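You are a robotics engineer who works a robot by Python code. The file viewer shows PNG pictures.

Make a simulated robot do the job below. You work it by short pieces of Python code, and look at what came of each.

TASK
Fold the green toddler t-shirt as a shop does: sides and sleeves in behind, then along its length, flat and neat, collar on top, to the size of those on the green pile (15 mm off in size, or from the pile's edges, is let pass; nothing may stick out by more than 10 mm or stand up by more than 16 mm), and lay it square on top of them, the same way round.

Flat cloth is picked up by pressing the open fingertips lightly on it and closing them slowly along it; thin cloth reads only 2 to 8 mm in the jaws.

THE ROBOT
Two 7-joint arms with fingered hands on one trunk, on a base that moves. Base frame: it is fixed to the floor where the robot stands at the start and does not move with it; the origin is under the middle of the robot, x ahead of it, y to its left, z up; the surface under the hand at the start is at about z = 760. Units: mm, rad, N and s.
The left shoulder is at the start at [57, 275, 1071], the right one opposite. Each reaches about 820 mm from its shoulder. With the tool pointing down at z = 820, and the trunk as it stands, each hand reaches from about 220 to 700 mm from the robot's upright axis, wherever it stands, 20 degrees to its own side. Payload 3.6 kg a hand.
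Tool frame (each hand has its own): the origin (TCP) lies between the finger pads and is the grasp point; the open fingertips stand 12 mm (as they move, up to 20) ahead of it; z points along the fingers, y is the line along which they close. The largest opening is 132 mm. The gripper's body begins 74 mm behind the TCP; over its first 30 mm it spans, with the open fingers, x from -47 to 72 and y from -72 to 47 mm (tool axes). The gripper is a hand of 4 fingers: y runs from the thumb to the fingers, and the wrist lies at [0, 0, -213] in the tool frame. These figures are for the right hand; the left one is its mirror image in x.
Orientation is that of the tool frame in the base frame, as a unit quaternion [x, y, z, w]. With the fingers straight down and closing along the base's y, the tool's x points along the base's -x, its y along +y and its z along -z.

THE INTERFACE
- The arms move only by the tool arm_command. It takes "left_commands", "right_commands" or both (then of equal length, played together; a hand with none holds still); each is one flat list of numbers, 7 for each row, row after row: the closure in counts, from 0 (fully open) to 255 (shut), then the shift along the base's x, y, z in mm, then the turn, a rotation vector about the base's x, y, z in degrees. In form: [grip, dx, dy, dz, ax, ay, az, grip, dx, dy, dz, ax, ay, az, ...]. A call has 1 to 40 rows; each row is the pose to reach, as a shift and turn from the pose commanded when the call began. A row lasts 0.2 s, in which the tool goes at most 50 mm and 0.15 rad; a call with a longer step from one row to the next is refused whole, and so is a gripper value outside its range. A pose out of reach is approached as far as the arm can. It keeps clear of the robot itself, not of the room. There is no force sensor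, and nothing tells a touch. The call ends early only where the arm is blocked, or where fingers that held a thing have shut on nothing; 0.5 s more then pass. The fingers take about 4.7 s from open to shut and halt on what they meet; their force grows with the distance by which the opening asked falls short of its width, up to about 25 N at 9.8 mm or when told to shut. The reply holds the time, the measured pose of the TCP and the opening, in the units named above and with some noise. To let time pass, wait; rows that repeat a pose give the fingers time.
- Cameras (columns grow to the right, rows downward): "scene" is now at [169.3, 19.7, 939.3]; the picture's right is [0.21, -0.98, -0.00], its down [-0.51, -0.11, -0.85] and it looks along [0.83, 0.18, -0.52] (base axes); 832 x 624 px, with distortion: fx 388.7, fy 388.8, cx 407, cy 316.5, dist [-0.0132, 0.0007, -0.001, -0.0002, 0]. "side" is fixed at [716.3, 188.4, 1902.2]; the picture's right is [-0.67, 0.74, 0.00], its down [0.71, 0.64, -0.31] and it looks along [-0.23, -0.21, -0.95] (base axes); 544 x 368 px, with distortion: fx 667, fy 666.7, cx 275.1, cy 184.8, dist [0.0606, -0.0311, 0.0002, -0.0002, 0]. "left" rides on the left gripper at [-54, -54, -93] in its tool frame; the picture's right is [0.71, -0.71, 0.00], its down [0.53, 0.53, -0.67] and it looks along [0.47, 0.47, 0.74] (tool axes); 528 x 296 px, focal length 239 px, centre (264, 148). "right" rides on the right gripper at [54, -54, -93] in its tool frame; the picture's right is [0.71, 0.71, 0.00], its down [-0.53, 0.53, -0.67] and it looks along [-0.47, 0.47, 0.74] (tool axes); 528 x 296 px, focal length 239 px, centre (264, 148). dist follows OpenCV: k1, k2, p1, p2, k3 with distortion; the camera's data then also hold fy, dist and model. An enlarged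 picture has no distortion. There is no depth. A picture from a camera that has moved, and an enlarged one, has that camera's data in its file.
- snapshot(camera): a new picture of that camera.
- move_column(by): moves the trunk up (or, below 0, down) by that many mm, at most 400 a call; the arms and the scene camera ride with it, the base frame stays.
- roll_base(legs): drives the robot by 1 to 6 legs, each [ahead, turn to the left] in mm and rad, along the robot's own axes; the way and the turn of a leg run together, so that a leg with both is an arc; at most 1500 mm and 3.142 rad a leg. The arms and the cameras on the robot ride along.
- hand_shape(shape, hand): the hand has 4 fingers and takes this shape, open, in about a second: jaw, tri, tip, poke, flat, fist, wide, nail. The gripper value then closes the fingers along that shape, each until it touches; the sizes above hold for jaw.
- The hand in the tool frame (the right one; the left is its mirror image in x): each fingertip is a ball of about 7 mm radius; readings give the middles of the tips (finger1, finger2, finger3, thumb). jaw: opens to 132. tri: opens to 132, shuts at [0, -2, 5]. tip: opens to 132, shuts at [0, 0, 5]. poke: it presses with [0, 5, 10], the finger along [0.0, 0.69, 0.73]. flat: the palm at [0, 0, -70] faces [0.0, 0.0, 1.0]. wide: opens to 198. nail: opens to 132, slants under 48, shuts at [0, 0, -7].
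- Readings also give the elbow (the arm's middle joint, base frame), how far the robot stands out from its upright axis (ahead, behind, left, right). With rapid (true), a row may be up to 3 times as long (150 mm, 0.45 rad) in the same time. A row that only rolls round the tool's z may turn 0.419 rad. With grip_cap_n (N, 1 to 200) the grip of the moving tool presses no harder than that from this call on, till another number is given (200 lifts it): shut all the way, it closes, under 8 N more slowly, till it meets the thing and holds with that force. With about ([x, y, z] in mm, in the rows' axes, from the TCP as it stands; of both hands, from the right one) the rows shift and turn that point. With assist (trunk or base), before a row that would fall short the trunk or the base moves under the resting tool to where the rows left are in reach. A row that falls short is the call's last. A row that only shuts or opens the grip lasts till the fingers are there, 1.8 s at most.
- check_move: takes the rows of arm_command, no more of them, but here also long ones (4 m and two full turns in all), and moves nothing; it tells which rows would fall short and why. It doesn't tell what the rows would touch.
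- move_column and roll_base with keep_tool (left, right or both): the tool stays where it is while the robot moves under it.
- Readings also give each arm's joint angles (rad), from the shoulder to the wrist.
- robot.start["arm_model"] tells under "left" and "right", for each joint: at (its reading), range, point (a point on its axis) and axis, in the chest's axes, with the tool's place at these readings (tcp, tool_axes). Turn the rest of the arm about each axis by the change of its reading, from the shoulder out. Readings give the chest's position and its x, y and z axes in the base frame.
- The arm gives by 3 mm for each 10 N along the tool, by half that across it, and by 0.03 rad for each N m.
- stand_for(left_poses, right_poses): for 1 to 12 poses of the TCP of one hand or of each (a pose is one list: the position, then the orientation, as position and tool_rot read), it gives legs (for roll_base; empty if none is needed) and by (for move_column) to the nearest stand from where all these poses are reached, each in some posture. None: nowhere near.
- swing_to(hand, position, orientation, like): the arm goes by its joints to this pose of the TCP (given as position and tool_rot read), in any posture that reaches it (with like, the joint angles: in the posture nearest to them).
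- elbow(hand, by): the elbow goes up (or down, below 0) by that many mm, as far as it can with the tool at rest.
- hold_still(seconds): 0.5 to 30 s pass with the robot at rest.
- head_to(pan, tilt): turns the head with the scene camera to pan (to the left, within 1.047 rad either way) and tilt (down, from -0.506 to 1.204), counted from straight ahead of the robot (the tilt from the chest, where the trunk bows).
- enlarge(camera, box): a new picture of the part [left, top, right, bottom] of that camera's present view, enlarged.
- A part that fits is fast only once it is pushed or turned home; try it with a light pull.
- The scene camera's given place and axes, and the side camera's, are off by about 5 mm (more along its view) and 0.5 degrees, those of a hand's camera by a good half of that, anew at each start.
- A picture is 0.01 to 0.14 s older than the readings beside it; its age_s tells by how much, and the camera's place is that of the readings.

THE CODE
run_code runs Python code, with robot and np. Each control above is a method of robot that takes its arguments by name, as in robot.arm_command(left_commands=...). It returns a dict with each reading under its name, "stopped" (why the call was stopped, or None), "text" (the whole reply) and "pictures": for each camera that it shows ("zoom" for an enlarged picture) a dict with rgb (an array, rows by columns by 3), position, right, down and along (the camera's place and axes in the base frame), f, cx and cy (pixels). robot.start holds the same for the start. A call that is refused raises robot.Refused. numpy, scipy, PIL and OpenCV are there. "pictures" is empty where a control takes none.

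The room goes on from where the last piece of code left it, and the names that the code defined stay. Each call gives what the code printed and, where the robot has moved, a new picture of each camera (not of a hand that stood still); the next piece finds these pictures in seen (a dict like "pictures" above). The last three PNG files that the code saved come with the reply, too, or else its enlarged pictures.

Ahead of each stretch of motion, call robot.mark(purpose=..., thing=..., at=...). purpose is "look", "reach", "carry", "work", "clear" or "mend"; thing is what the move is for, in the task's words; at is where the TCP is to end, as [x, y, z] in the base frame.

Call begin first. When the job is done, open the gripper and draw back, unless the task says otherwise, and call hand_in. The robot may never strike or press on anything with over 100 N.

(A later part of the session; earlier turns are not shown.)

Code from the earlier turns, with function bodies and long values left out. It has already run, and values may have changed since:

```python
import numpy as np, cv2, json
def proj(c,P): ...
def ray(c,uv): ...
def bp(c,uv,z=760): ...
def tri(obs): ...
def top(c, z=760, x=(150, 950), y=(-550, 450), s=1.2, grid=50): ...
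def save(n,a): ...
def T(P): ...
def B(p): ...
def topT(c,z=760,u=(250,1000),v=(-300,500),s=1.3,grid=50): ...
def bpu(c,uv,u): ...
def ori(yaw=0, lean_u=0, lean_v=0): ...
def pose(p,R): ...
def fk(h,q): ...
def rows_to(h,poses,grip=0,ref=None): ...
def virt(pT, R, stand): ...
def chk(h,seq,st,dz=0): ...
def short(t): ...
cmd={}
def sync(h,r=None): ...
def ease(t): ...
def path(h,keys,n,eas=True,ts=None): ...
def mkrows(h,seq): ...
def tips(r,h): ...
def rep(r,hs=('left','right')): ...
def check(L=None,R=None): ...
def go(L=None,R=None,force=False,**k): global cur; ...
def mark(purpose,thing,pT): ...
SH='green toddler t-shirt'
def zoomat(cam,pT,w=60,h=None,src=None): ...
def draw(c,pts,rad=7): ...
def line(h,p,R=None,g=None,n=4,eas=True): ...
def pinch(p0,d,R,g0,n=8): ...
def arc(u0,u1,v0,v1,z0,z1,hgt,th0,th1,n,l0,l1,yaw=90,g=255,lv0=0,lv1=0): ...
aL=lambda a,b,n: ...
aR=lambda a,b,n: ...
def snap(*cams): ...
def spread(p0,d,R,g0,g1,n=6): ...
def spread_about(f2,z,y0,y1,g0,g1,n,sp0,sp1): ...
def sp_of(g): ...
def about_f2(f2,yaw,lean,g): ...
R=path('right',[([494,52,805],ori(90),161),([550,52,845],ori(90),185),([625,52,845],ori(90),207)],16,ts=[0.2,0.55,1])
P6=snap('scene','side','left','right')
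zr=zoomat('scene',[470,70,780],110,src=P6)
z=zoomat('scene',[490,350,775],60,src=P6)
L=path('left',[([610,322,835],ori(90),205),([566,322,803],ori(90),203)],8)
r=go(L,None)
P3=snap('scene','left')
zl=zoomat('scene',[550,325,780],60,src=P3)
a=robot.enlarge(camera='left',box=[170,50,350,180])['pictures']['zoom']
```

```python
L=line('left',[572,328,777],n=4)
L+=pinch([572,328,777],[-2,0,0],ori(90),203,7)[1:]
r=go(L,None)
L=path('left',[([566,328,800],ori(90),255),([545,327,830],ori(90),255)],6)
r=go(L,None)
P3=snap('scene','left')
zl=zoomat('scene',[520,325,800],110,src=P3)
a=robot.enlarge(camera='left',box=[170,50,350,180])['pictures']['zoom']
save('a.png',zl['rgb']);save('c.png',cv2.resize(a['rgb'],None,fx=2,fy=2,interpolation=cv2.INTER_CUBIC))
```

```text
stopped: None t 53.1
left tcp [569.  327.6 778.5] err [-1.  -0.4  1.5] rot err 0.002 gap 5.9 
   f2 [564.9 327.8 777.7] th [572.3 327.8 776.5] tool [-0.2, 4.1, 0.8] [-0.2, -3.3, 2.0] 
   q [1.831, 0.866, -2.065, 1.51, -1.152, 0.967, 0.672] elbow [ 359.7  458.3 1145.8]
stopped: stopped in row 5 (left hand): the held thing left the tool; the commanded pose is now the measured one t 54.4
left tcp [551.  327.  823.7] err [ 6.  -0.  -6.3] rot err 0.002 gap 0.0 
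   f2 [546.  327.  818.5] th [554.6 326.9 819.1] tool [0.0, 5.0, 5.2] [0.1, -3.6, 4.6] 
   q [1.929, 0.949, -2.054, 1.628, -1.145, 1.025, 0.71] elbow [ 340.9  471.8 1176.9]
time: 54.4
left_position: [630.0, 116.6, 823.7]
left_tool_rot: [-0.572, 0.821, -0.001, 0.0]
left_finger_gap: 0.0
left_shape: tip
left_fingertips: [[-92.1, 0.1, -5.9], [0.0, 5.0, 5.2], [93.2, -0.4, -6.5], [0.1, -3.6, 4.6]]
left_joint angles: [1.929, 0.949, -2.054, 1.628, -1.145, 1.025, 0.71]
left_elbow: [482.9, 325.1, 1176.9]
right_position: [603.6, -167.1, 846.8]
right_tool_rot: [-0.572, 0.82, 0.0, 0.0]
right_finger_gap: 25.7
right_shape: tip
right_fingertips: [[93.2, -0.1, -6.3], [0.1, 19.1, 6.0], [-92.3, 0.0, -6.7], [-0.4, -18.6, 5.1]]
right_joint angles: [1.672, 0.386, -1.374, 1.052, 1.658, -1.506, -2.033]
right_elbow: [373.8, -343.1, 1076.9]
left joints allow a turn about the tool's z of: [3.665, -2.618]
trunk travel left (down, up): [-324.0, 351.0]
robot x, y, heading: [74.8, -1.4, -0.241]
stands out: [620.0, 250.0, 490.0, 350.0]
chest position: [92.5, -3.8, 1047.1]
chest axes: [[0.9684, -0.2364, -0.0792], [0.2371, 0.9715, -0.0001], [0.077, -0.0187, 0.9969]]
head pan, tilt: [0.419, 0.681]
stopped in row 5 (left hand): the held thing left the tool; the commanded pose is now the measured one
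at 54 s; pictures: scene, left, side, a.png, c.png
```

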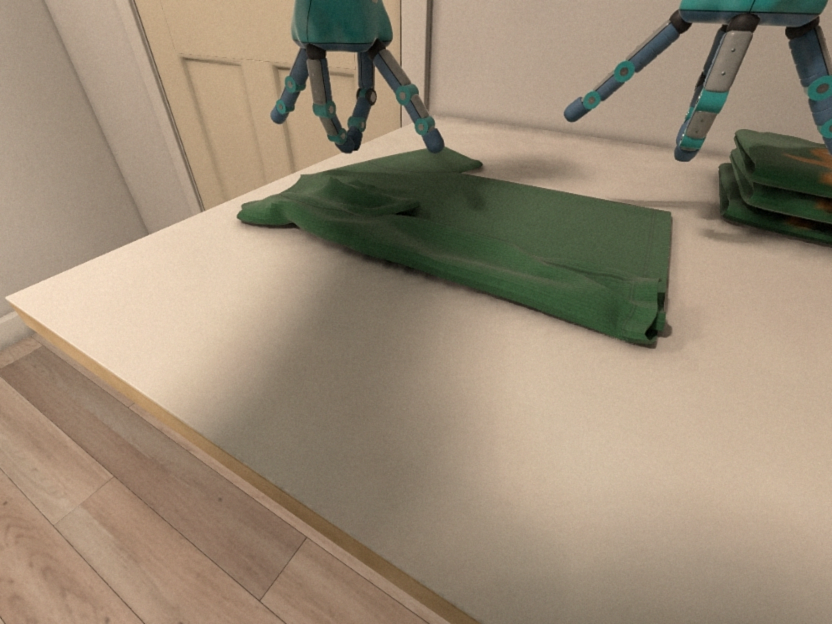

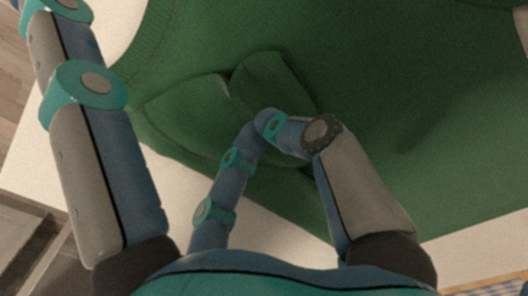

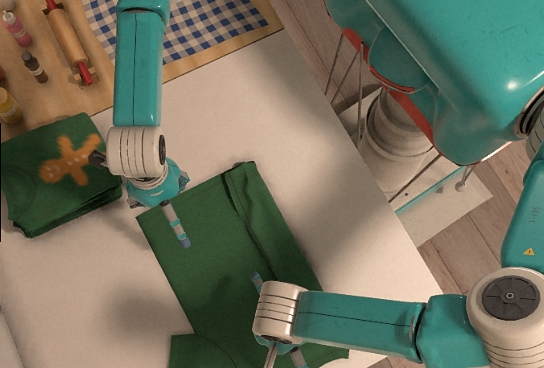

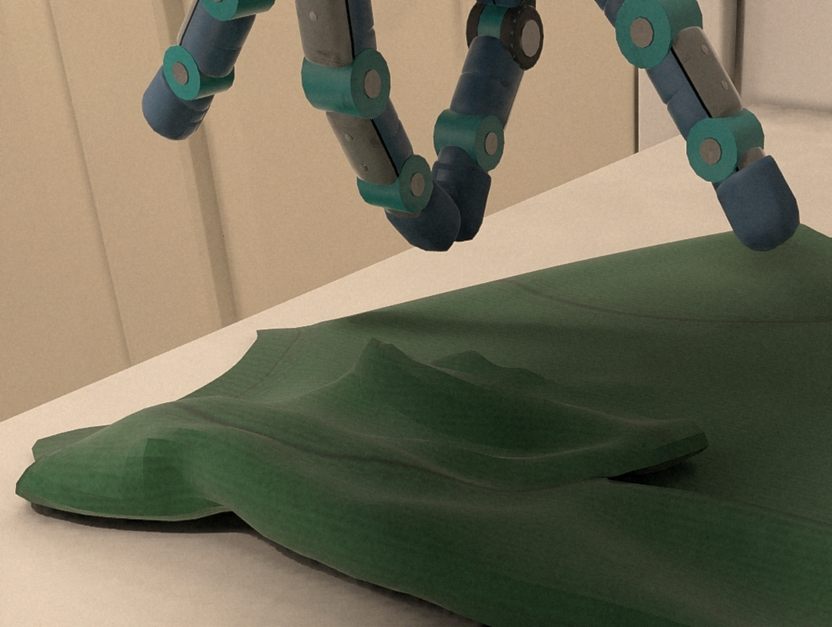

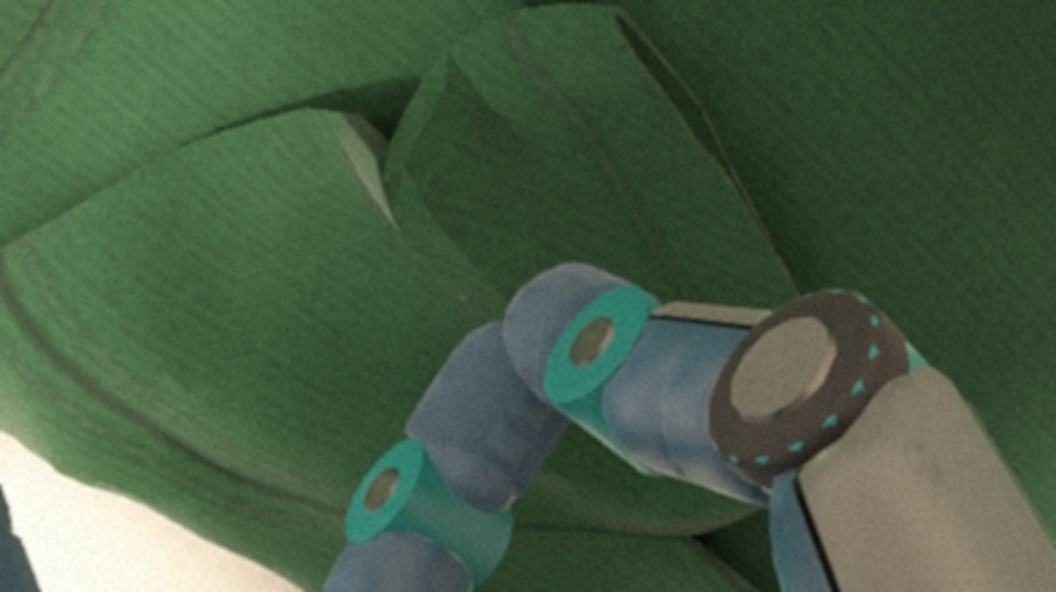

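```python
sync('left');cmd['left']=(cmd['left'][0],cmd['left'][1],255)
mark('mend',SH,[561,312,774])
L=path('left',[([556,320,822],ori(40),207),([561.5,312,800],ori(-13),207)],9)
L2=[(np.array([561.5,312,z_]),ori(-13),207) for z_ in (790,781,776.5,774.8)]
r=go(L+L2,None)
P3=snap('scene','left')
zl=zoomat('scene',[550,320,780],70,src=P3)
a=robot.enlarge(camera='left',box=[170,50,350,180])['pictures']['zoom']
save('a.png',zl['rgb']);save('c.png',cv2.resize(a['rgb'],None,fx=2,fy=2,interpolation=cv2.INTER_CUBIC))
```

```text
Traceback (most recent call last):
  File "code35", line 6, in <module>
    r=go(L+L2,None)
  File "code13", line 48, in go
    r=robot.arm_command(**kw,**k);cur=r
Refused: row 3 steps farther than a row can; nothing moved
at 54 s; pictures: scene, side
```

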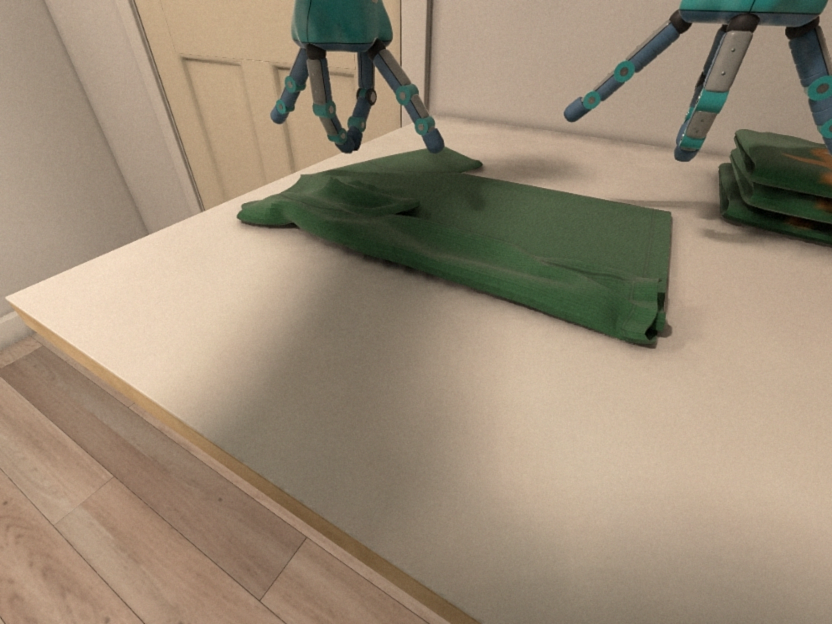

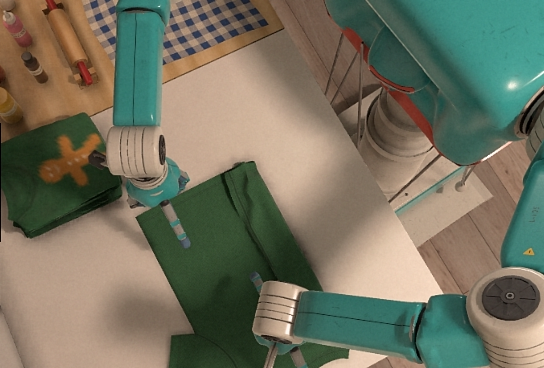

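```python
def okstep(h,seq):
    prev=cmd[h]
    for i,s in enumerate(seq):
        if np.linalg.norm(np.asarray(s[0])-prev[0])>49.5 or (s[1]*prev[1].inv()).magnitude()>0.149: return False
        prev=s
    return True
def auto(h,keys,nmin=3,**k):
    for n in range(nmin,41):
        s=path(h,keys,n,**k)
        if okstep(h,s): return s
    raise ValueError('too long')
L=auto('left',[([556,320,820],ori(40),207),([561.5,312,800],ori(-13),207)],9)
print(len(L))
r=go(L+L2,None)
P3=snap('scene','left')
zl=zoomat('scene',[550,320,780],70,src=P3)
a=robot.enlarge(camera='left',box=[170,50,350,180])['pictures']['zoom']
save('a.png',zl['rgb']);save('c.png',cv2.resize(a['rgb'],None,fx=2,fy=2,interpolation=cv2.INTER_CUBIC))
```

```text
17
stopped: None t 58.9
left tcp [562.1 311.3 777.7] err [ 0.6 -0.7  2.9] rot err 0.004 gap 25.7 
   f2 [566.4 330.4 773. ] th [558.  292.6 773.3] tool [0.1, 19.5, 4.7] [-0.3, -19.2, 4.4] 
   q [1.719, 0.89, -1.864, 1.55, -1.314, 1.08, -1.016] elbow [ 358.3  471.7 1120.9]
at 59 s; pictures: scene, left, side, a.png, c.png
```

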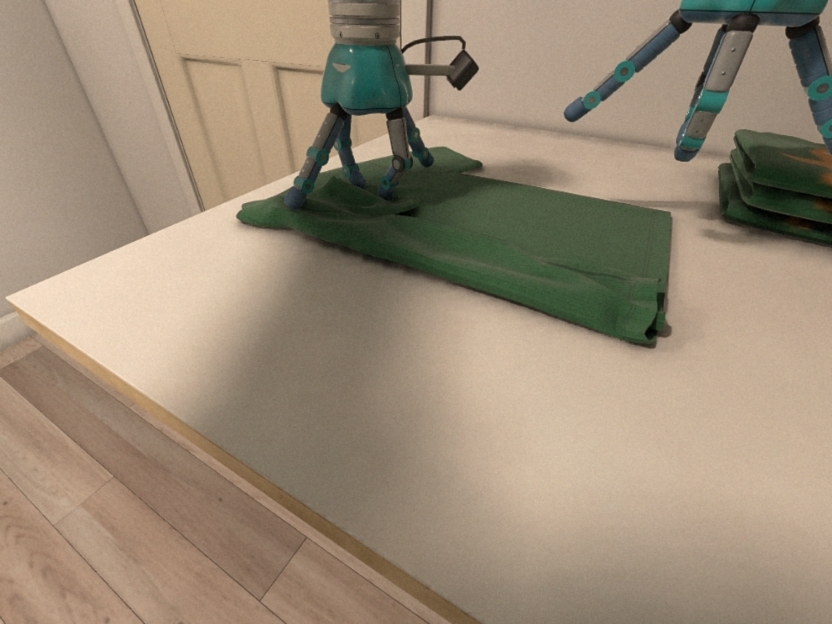

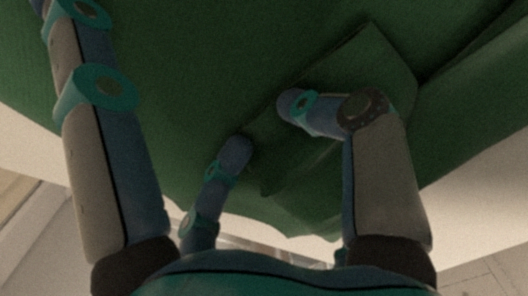

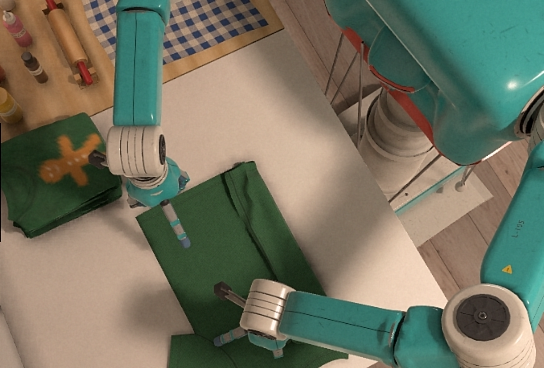

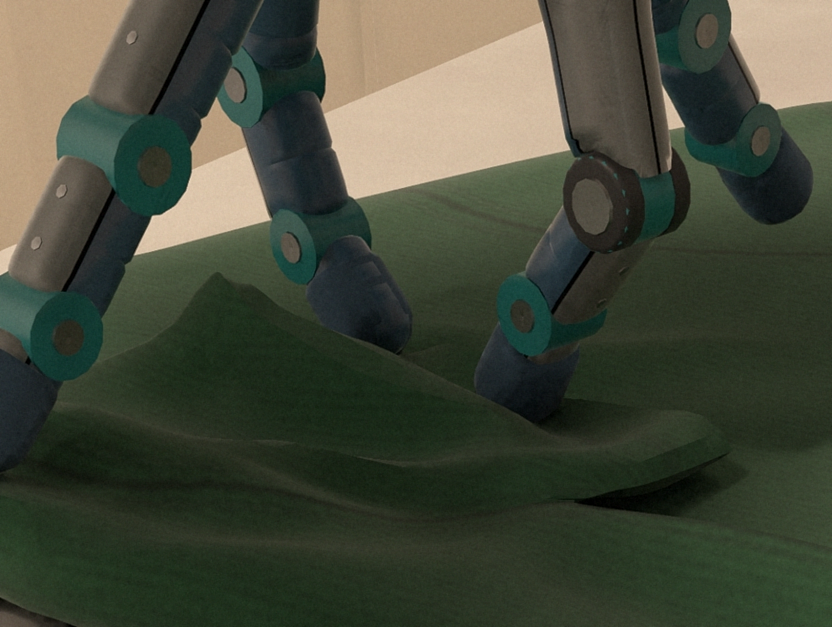

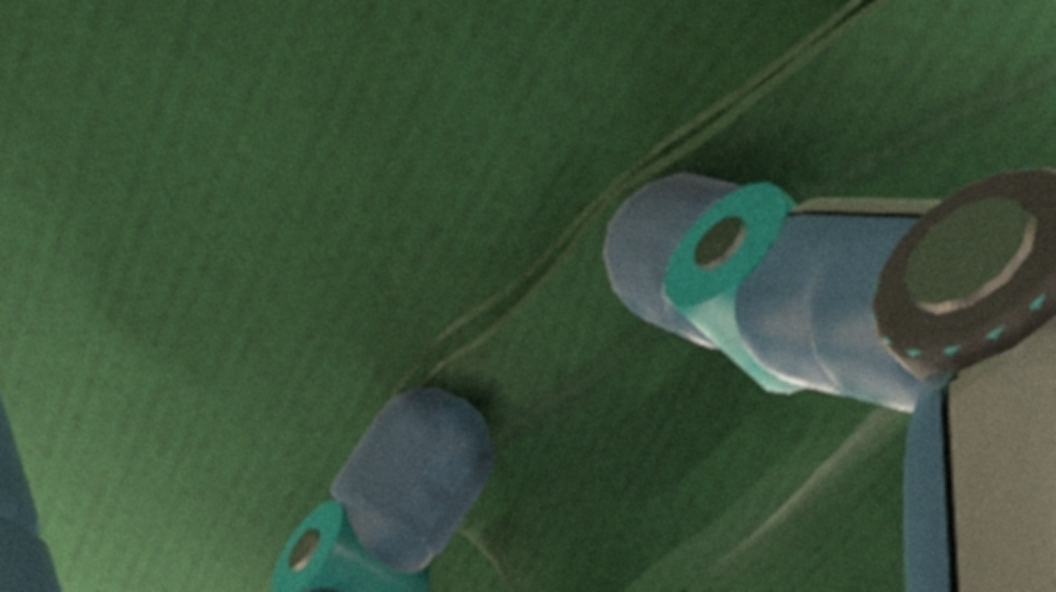

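```python
L=pinch([561.5,312,774.5],[0,0,-1.5],ori(-13),207,6)
r=go(L,None)
P3=snap('scene','left')
zl=zoomat('scene',[550,320,780],70,src=P3)
a=robot.enlarge(camera='left',box=[170,50,350,180])['pictures']['zoom']
save('a.png',zl['rgb']);save('c.png',cv2.resize(a['rgb'],None,fx=2,fy=2,interpolation=cv2.INTER_CUBIC))
```

```text
stopped: None t 61.8
left tcp [561.7 311.7 774.9] err [ 0.2 -0.3  1.9] rot err 0.002 gap 16.0 
   f2 [563.3 317.7 774. ] th [559.5 303.7 773.7] tool [-0.2, 6.2, 0.9] [0.3, -8.3, 1.2] 
   q [1.716, 0.89, -1.866, 1.548, -1.316, 1.077, -1.018] elbow [ 358.1  471.6 1120. ]
at 62 s; pictures: scene, left, side, a.png, c.png
```

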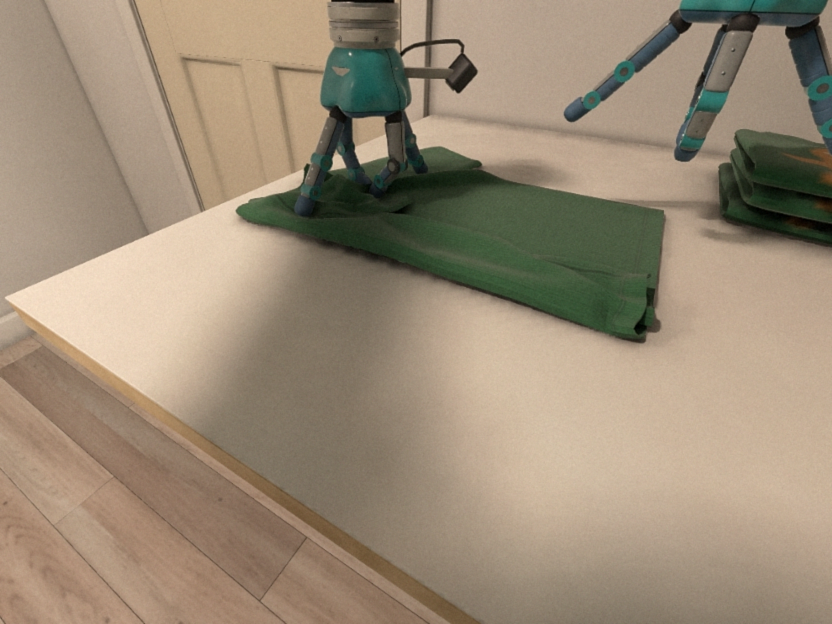

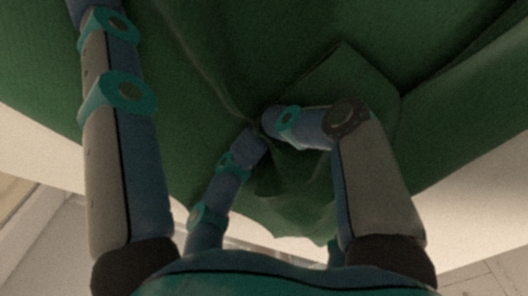

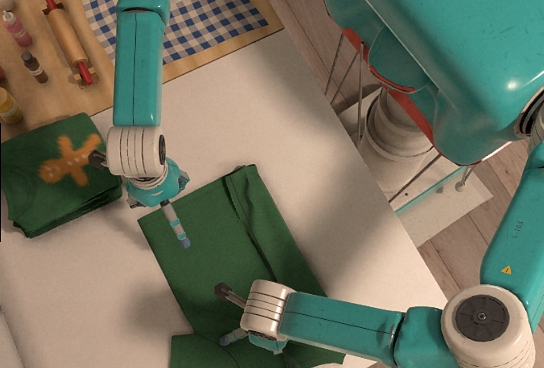

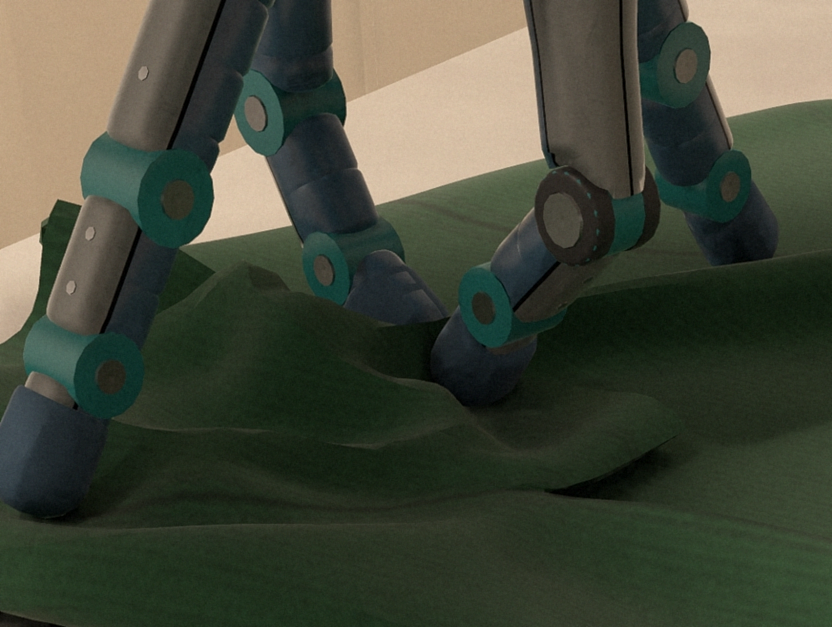

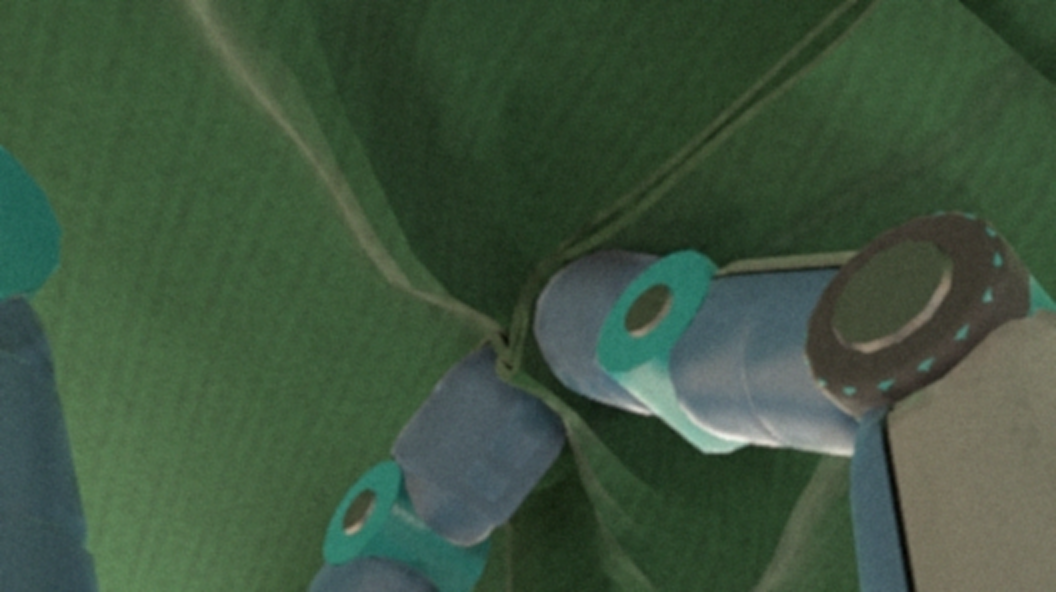

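```python
L=spread([561.5,312,773.5],[0,0,1.0],ori(-13),255,190,8)
L+=[L[-1]]*2
r=go(L,None)
P3=snap('scene','left','side')
zl=zoomat('scene',[530,320,780],110,src=P3)
a=robot.enlarge(camera='left',box=[140,20,380,200])['pictures']['zoom']
save('a.png',zl['rgb']);save('b.png',cv2.resize(a['rgb'],None,fx=2,fy=2,interpolation=cv2.INTER_CUBIC))
save('c.png',np.hstack([topT(P3['side'],z=766,u=(380,820),v=(-20,470),s=1.5),topT(P3['scene'],z=764,u=(380,820),v=(-20,470),s=1.5)]))
```

```text
stopped: None t 64.8
left tcp [561.5 311.8 774.6] err [-0.  -0.2  0.1] rot err 0.003 gap 28.1 
   f2 [562.5 317.5 778. ] th [559.4 301.3 774.7] tool [0.3, 5.7, -3.4] [-0.4, -10.7, -0.1] 
   q [1.716, 0.89, -1.866, 1.55, -1.316, 1.077, -1.016] elbow [ 358.1  471.6 1120. ]
at 65 s; pictures: scene, left, side, a.png, b.png, c.png
```

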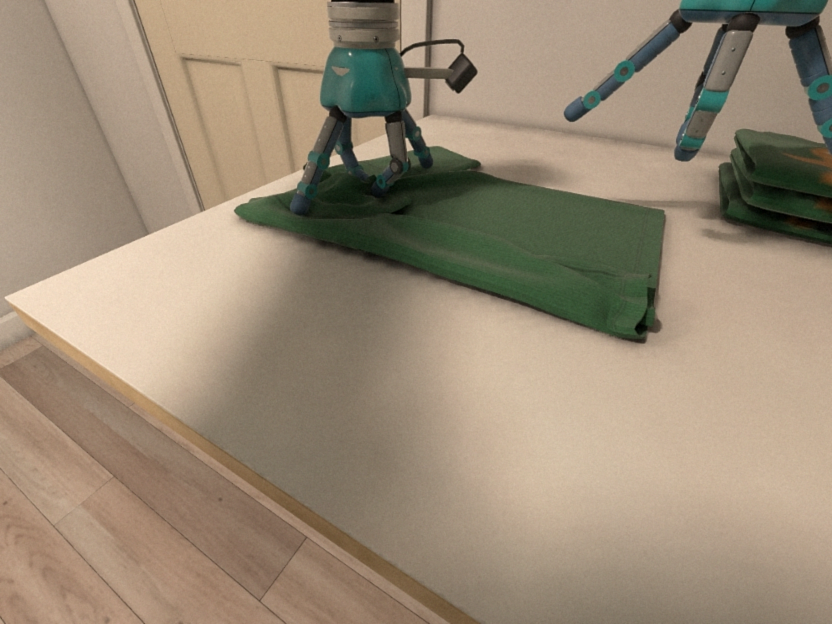

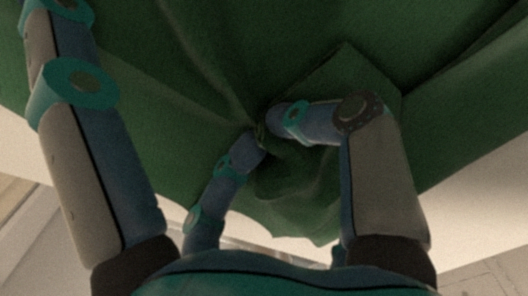

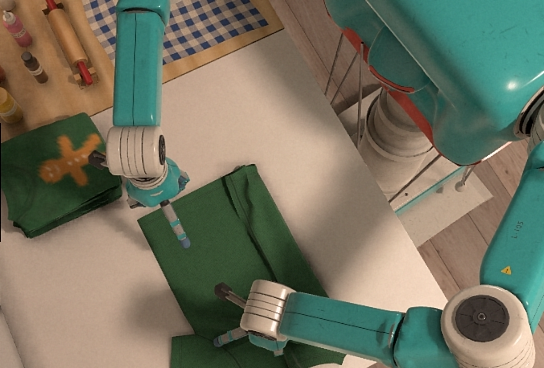

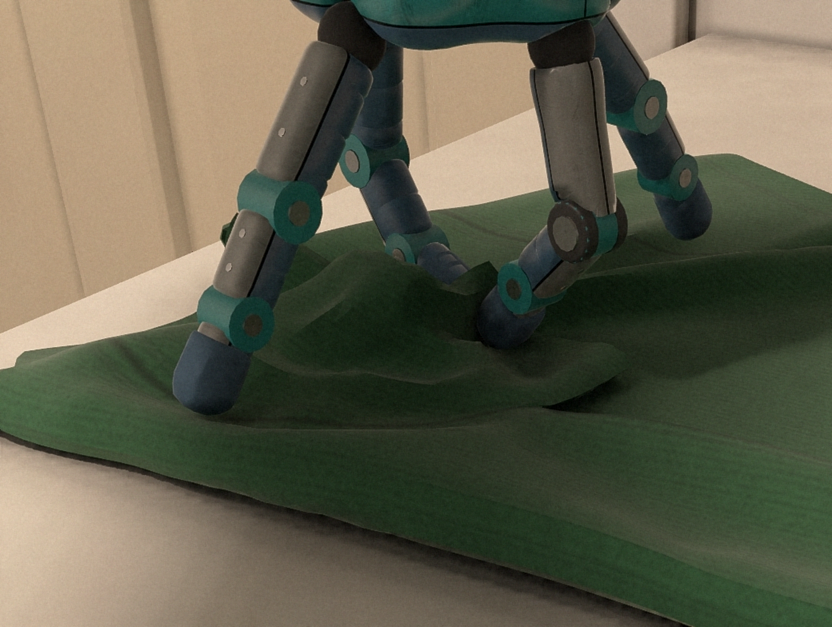

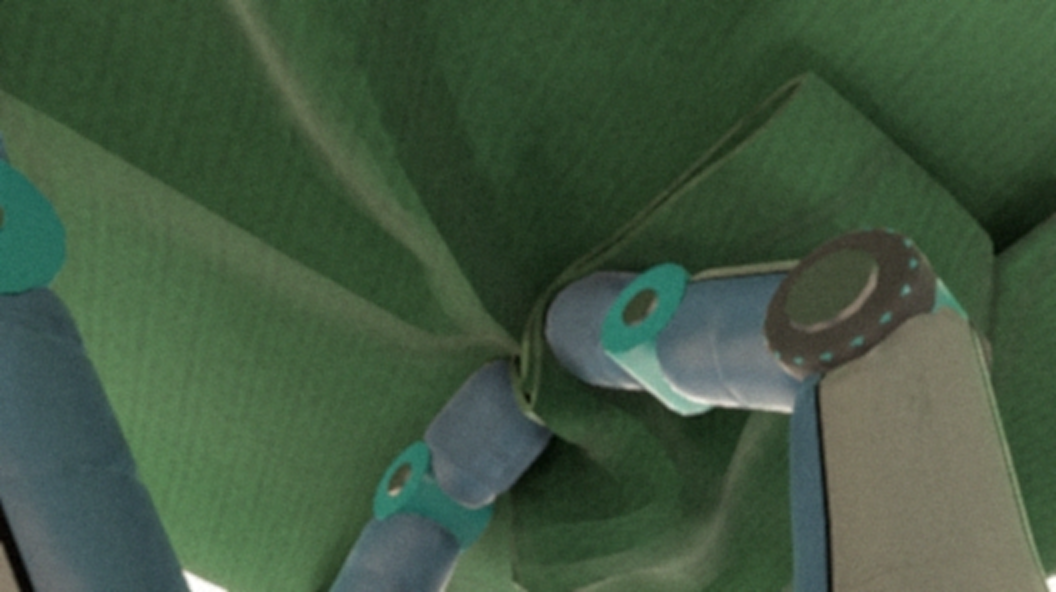

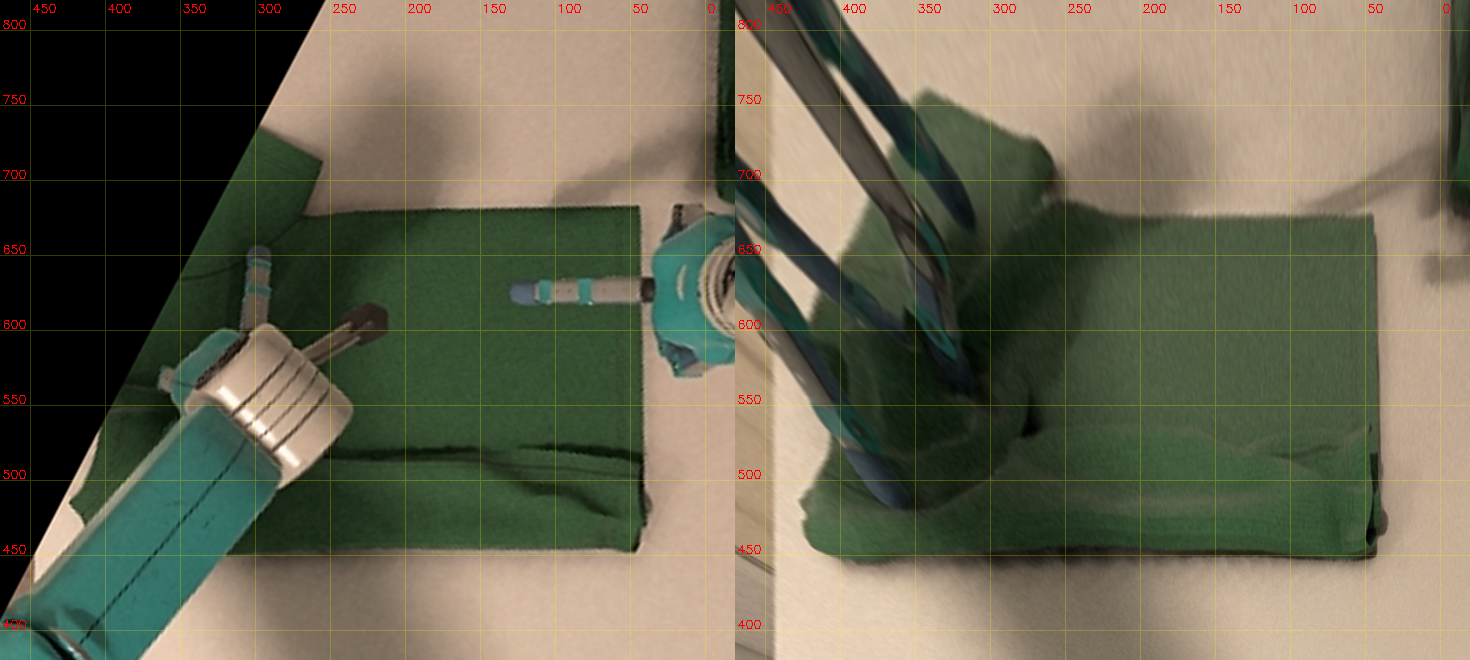

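```python
L=[(np.array([561.5,312,z_]),ori(-13),190) for z_ in (775.3,776.1,776.9,777.7,778.5,778.5)]
r=go(L,None)
P3=snap('scene','left','side')
zl=zoomat('scene',[530,320,780],110,src=P3)
a=robot.enlarge(camera='left',box=[140,20,380,200])['pictures']['zoom']
save('a.png',zl['rgb']);save('b.png',cv2.resize(a['rgb'],None,fx=2,fy=2,interpolation=cv2.INTER_CUBIC))
save('c.png',np.hstack([topT(P3['side'],z=766,u=(380,820),v=(-20,470),s=1.5),topT(P3['scene'],z=764,u=(380,820),v=(-20,470),s=1.5)]))
```

```text
stopped: None t 66.7
left tcp [561.8 311.8 778.4] err [ 0.3 -0.2 -0.1] rot err 0.003 gap 17.2 
   f2 [564.5 324.3 774.1] th [558.7 298.1 774.6] tool [0.2, 12.8, 4.3] [-0.1, -14.0, 3.8] 
   q [1.721, 0.894, -1.864, 1.552, -1.312, 1.084, -1.018] elbow [ 357.9  472.7 1121.9]
at 67 s; pictures: scene, left, side, a.png, b.png, c.png
```

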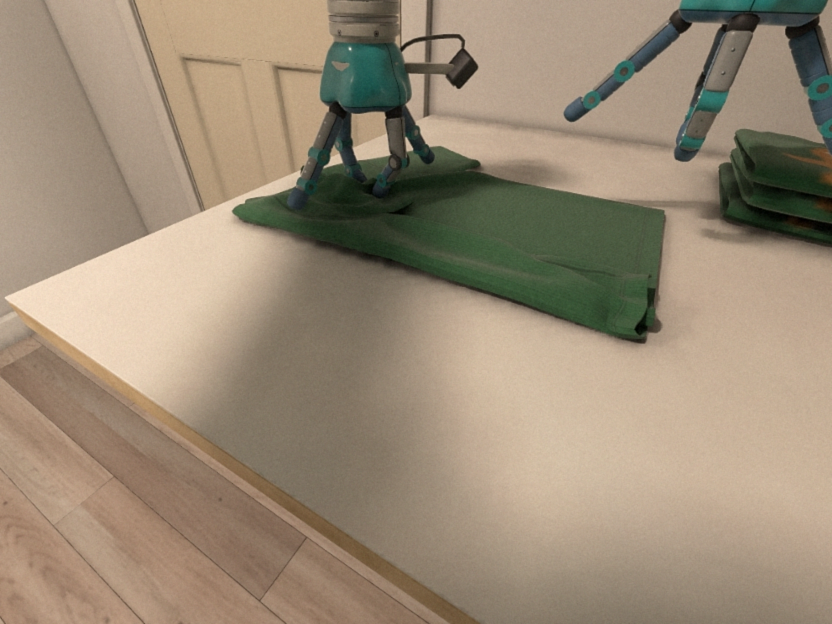

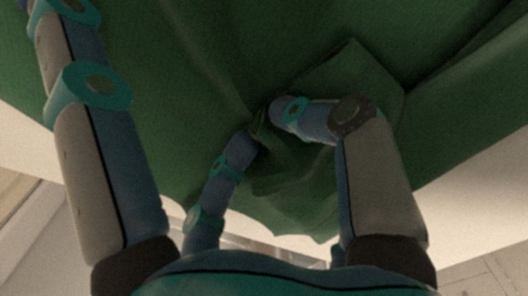

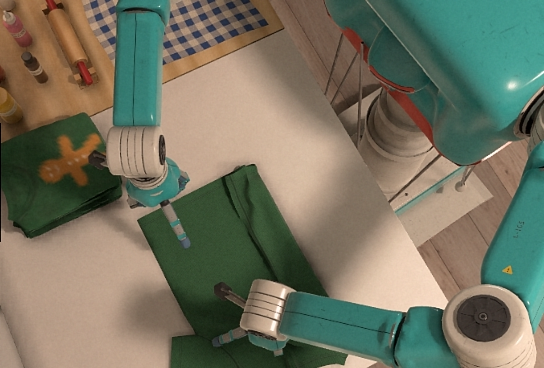

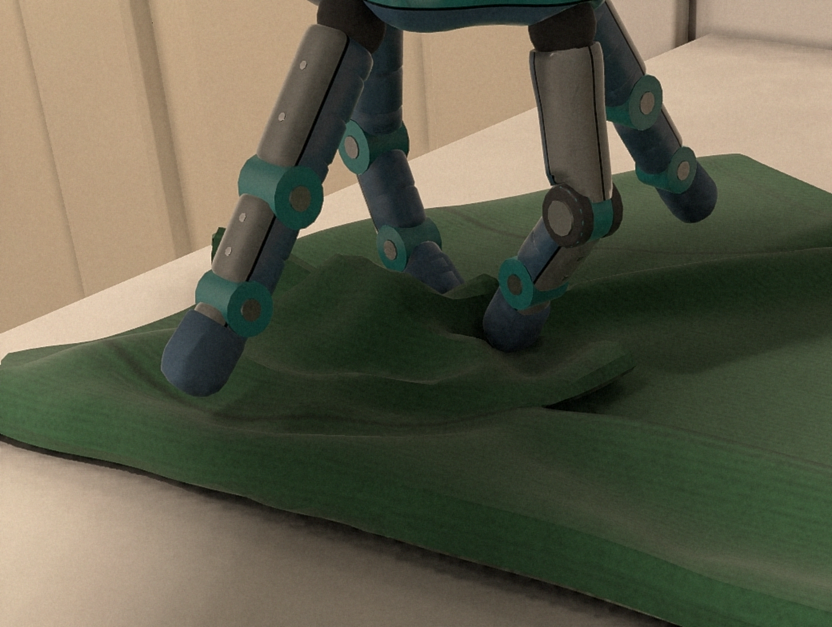

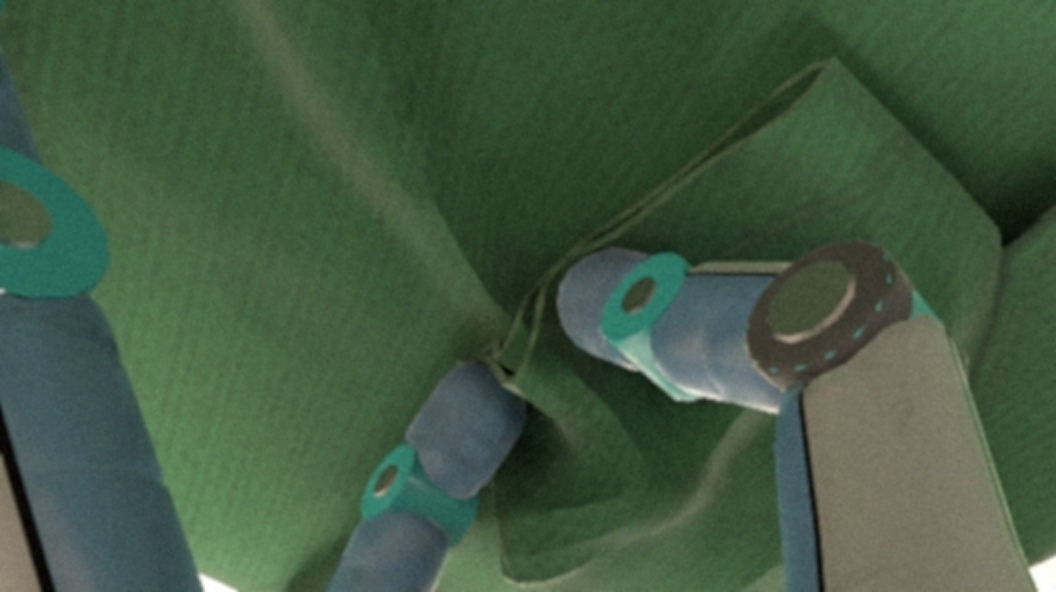

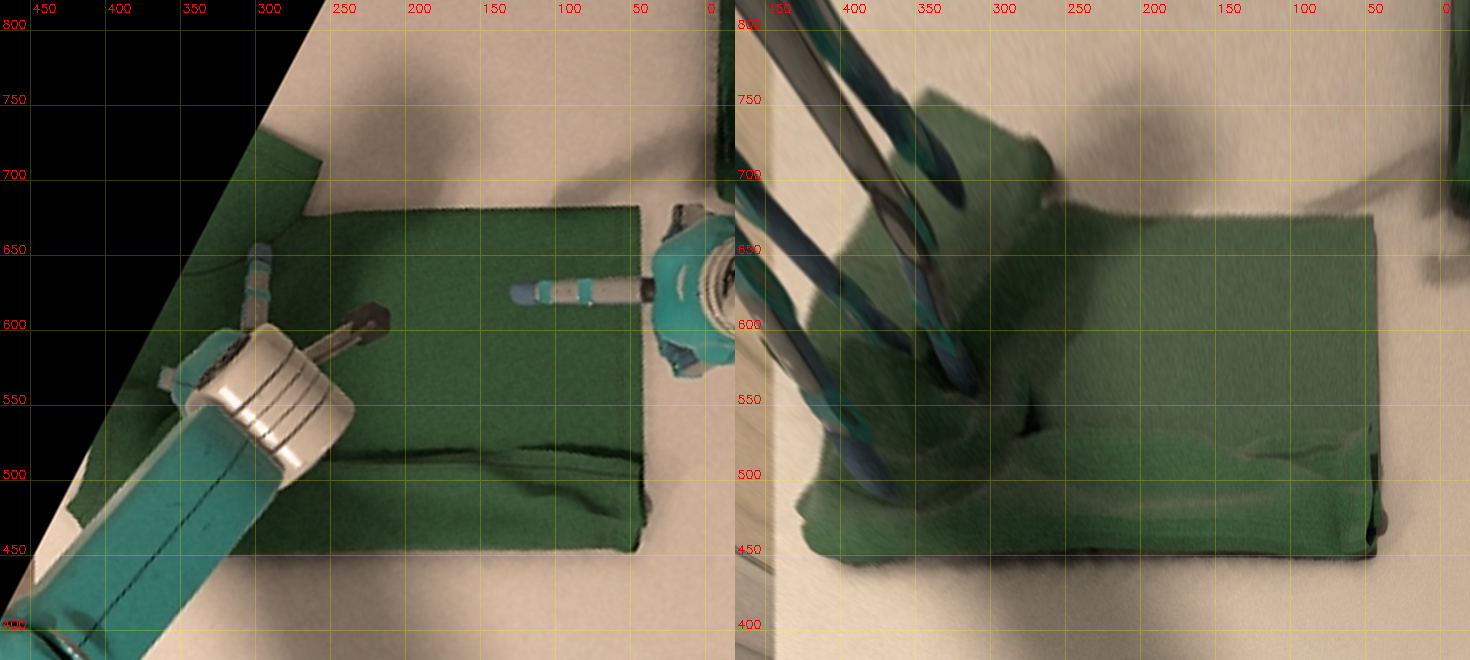

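```python
L=spread([561.5,312,778.5],[0,0,0.5],ori(-13),190,160,4)
L+=[L[-1]]*3
r=go(L,None)
P3=snap('scene','left','side')
zl=zoomat('scene',[530,320,780],110,src=P3)
a=robot.enlarge(camera='left',box=[140,20,380,200])['pictures']['zoom']
save('a.png',zl['rgb']);save('b.png',cv2.resize(a['rgb'],None,fx=2,fy=2,interpolation=cv2.INTER_CUBIC))
save('c.png',np.hstack([topT(P3['side'],z=766,u=(380,820),v=(-20,470),s=1.5),topT(P3['scene'],z=764,u=(380,820),v=(-20,470),s=1.5)]))
```

```text
stopped: None t 69.2
left tcp [561.7 311.7 778.4] err [ 0.2 -0.3 -0.6] rot err 0.003 gap 44.9 
   f2 [567.8 337.5 773.6] th [555.  283.  773.8] tool [-0.1, 26.5, 4.8] [0.0, -29.5, 4.6] 
   q [1.721, 0.894, -1.864, 1.552, -1.312, 1.084, -1.018] elbow [ 357.9  472.7 1121.9]
at 69 s; pictures: scene, left, side, a.png, b.png, c.png
```

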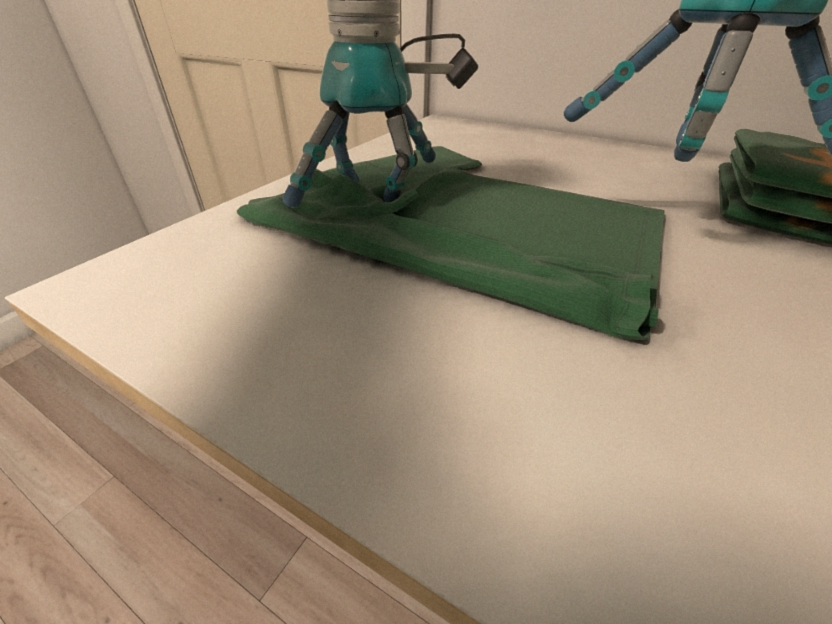

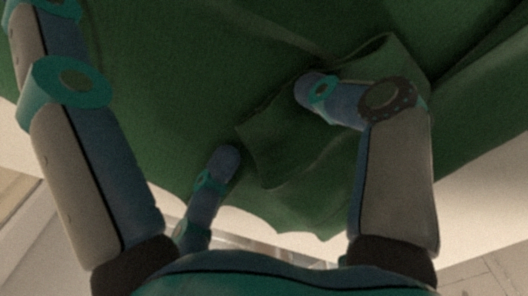

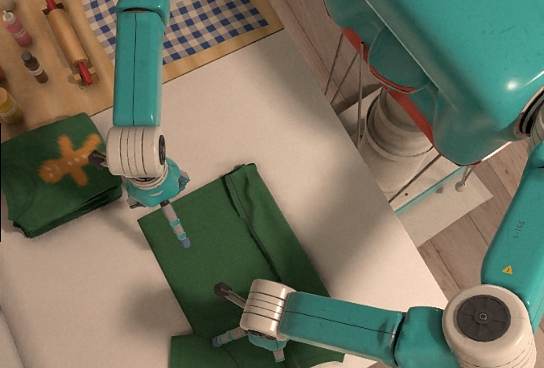

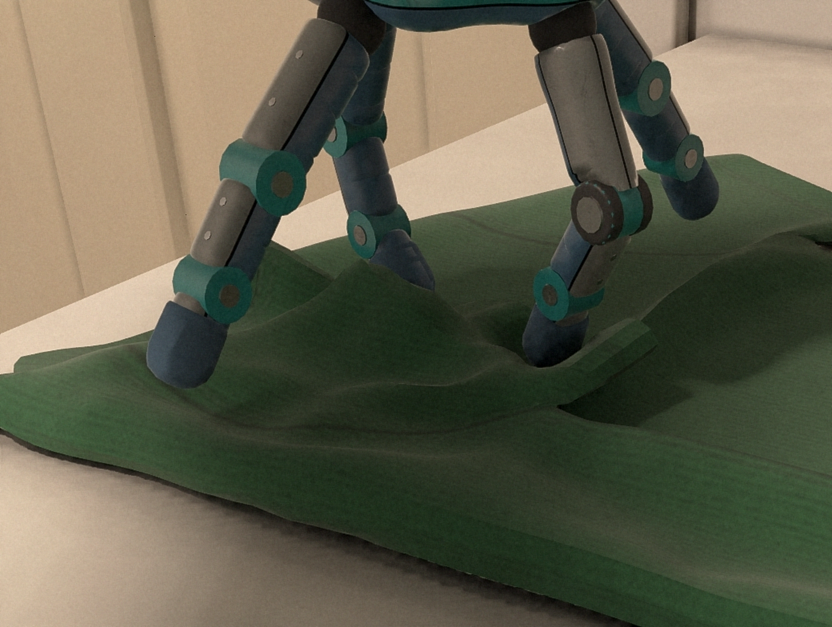

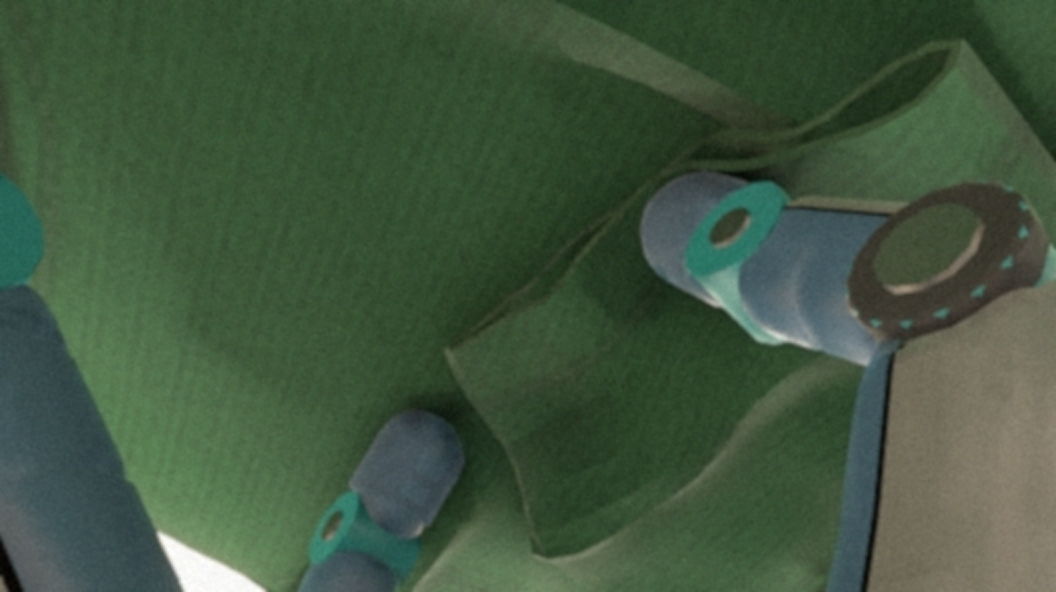

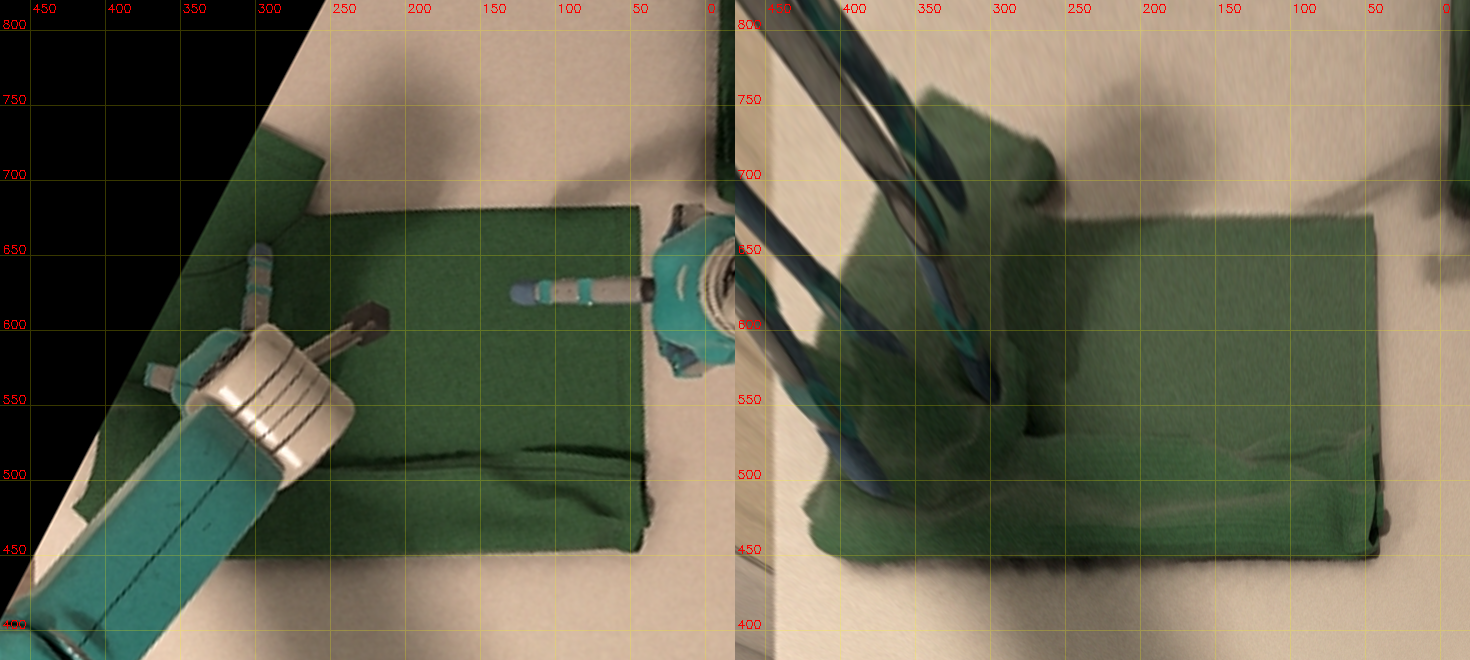

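```python
mark('reach',SH,[660,335,860])
L=[(np.array([561.5,312,z_]),ori(-13),160) for z_ in (782,787,796)]
cm=cmd['left'];cmd['left']=L[-1]
L+=auto('left',[([580,316,835],ori(-10),160),([650,330,865],ori(0),160)],8)
cmd['left']=cm
r=go(L,None)
P6=snap('scene','side','left')
zl=zoomat('scene',[540,340,780],110,src=P6)
save('a.png',zl['rgb'])
save('b.png',topT(P6['left'],z=768,u=(420,800),v=(150,470),s=2.6))
save('c.png',np.hstack([topT(P6['side'],z=766,u=(380,820),v=(-20,470),s=1.5),topT(P6['scene'],z=764,u=(380,820),v=(-20,470),s=1.5)]))
```

```text
stopped: None t 72.0
left tcp [650.2 330.  865.4] err [0.2 0.  0.4] rot err 0.003 gap 48.8 
   f2 [649.7 360.4 859.7] th [650.9 298.8 861.1] tool [0.5, 30.4, 5.6] [-0.6, -31.2, 4.4] 
   q [1.777, 0.742, -1.763, 1.018, -1.143, 1.356, -1.133] elbow [ 380.1  426.6 1130. ]
at 72 s; pictures: scene, left, side, a.png, b.png, c.png
```

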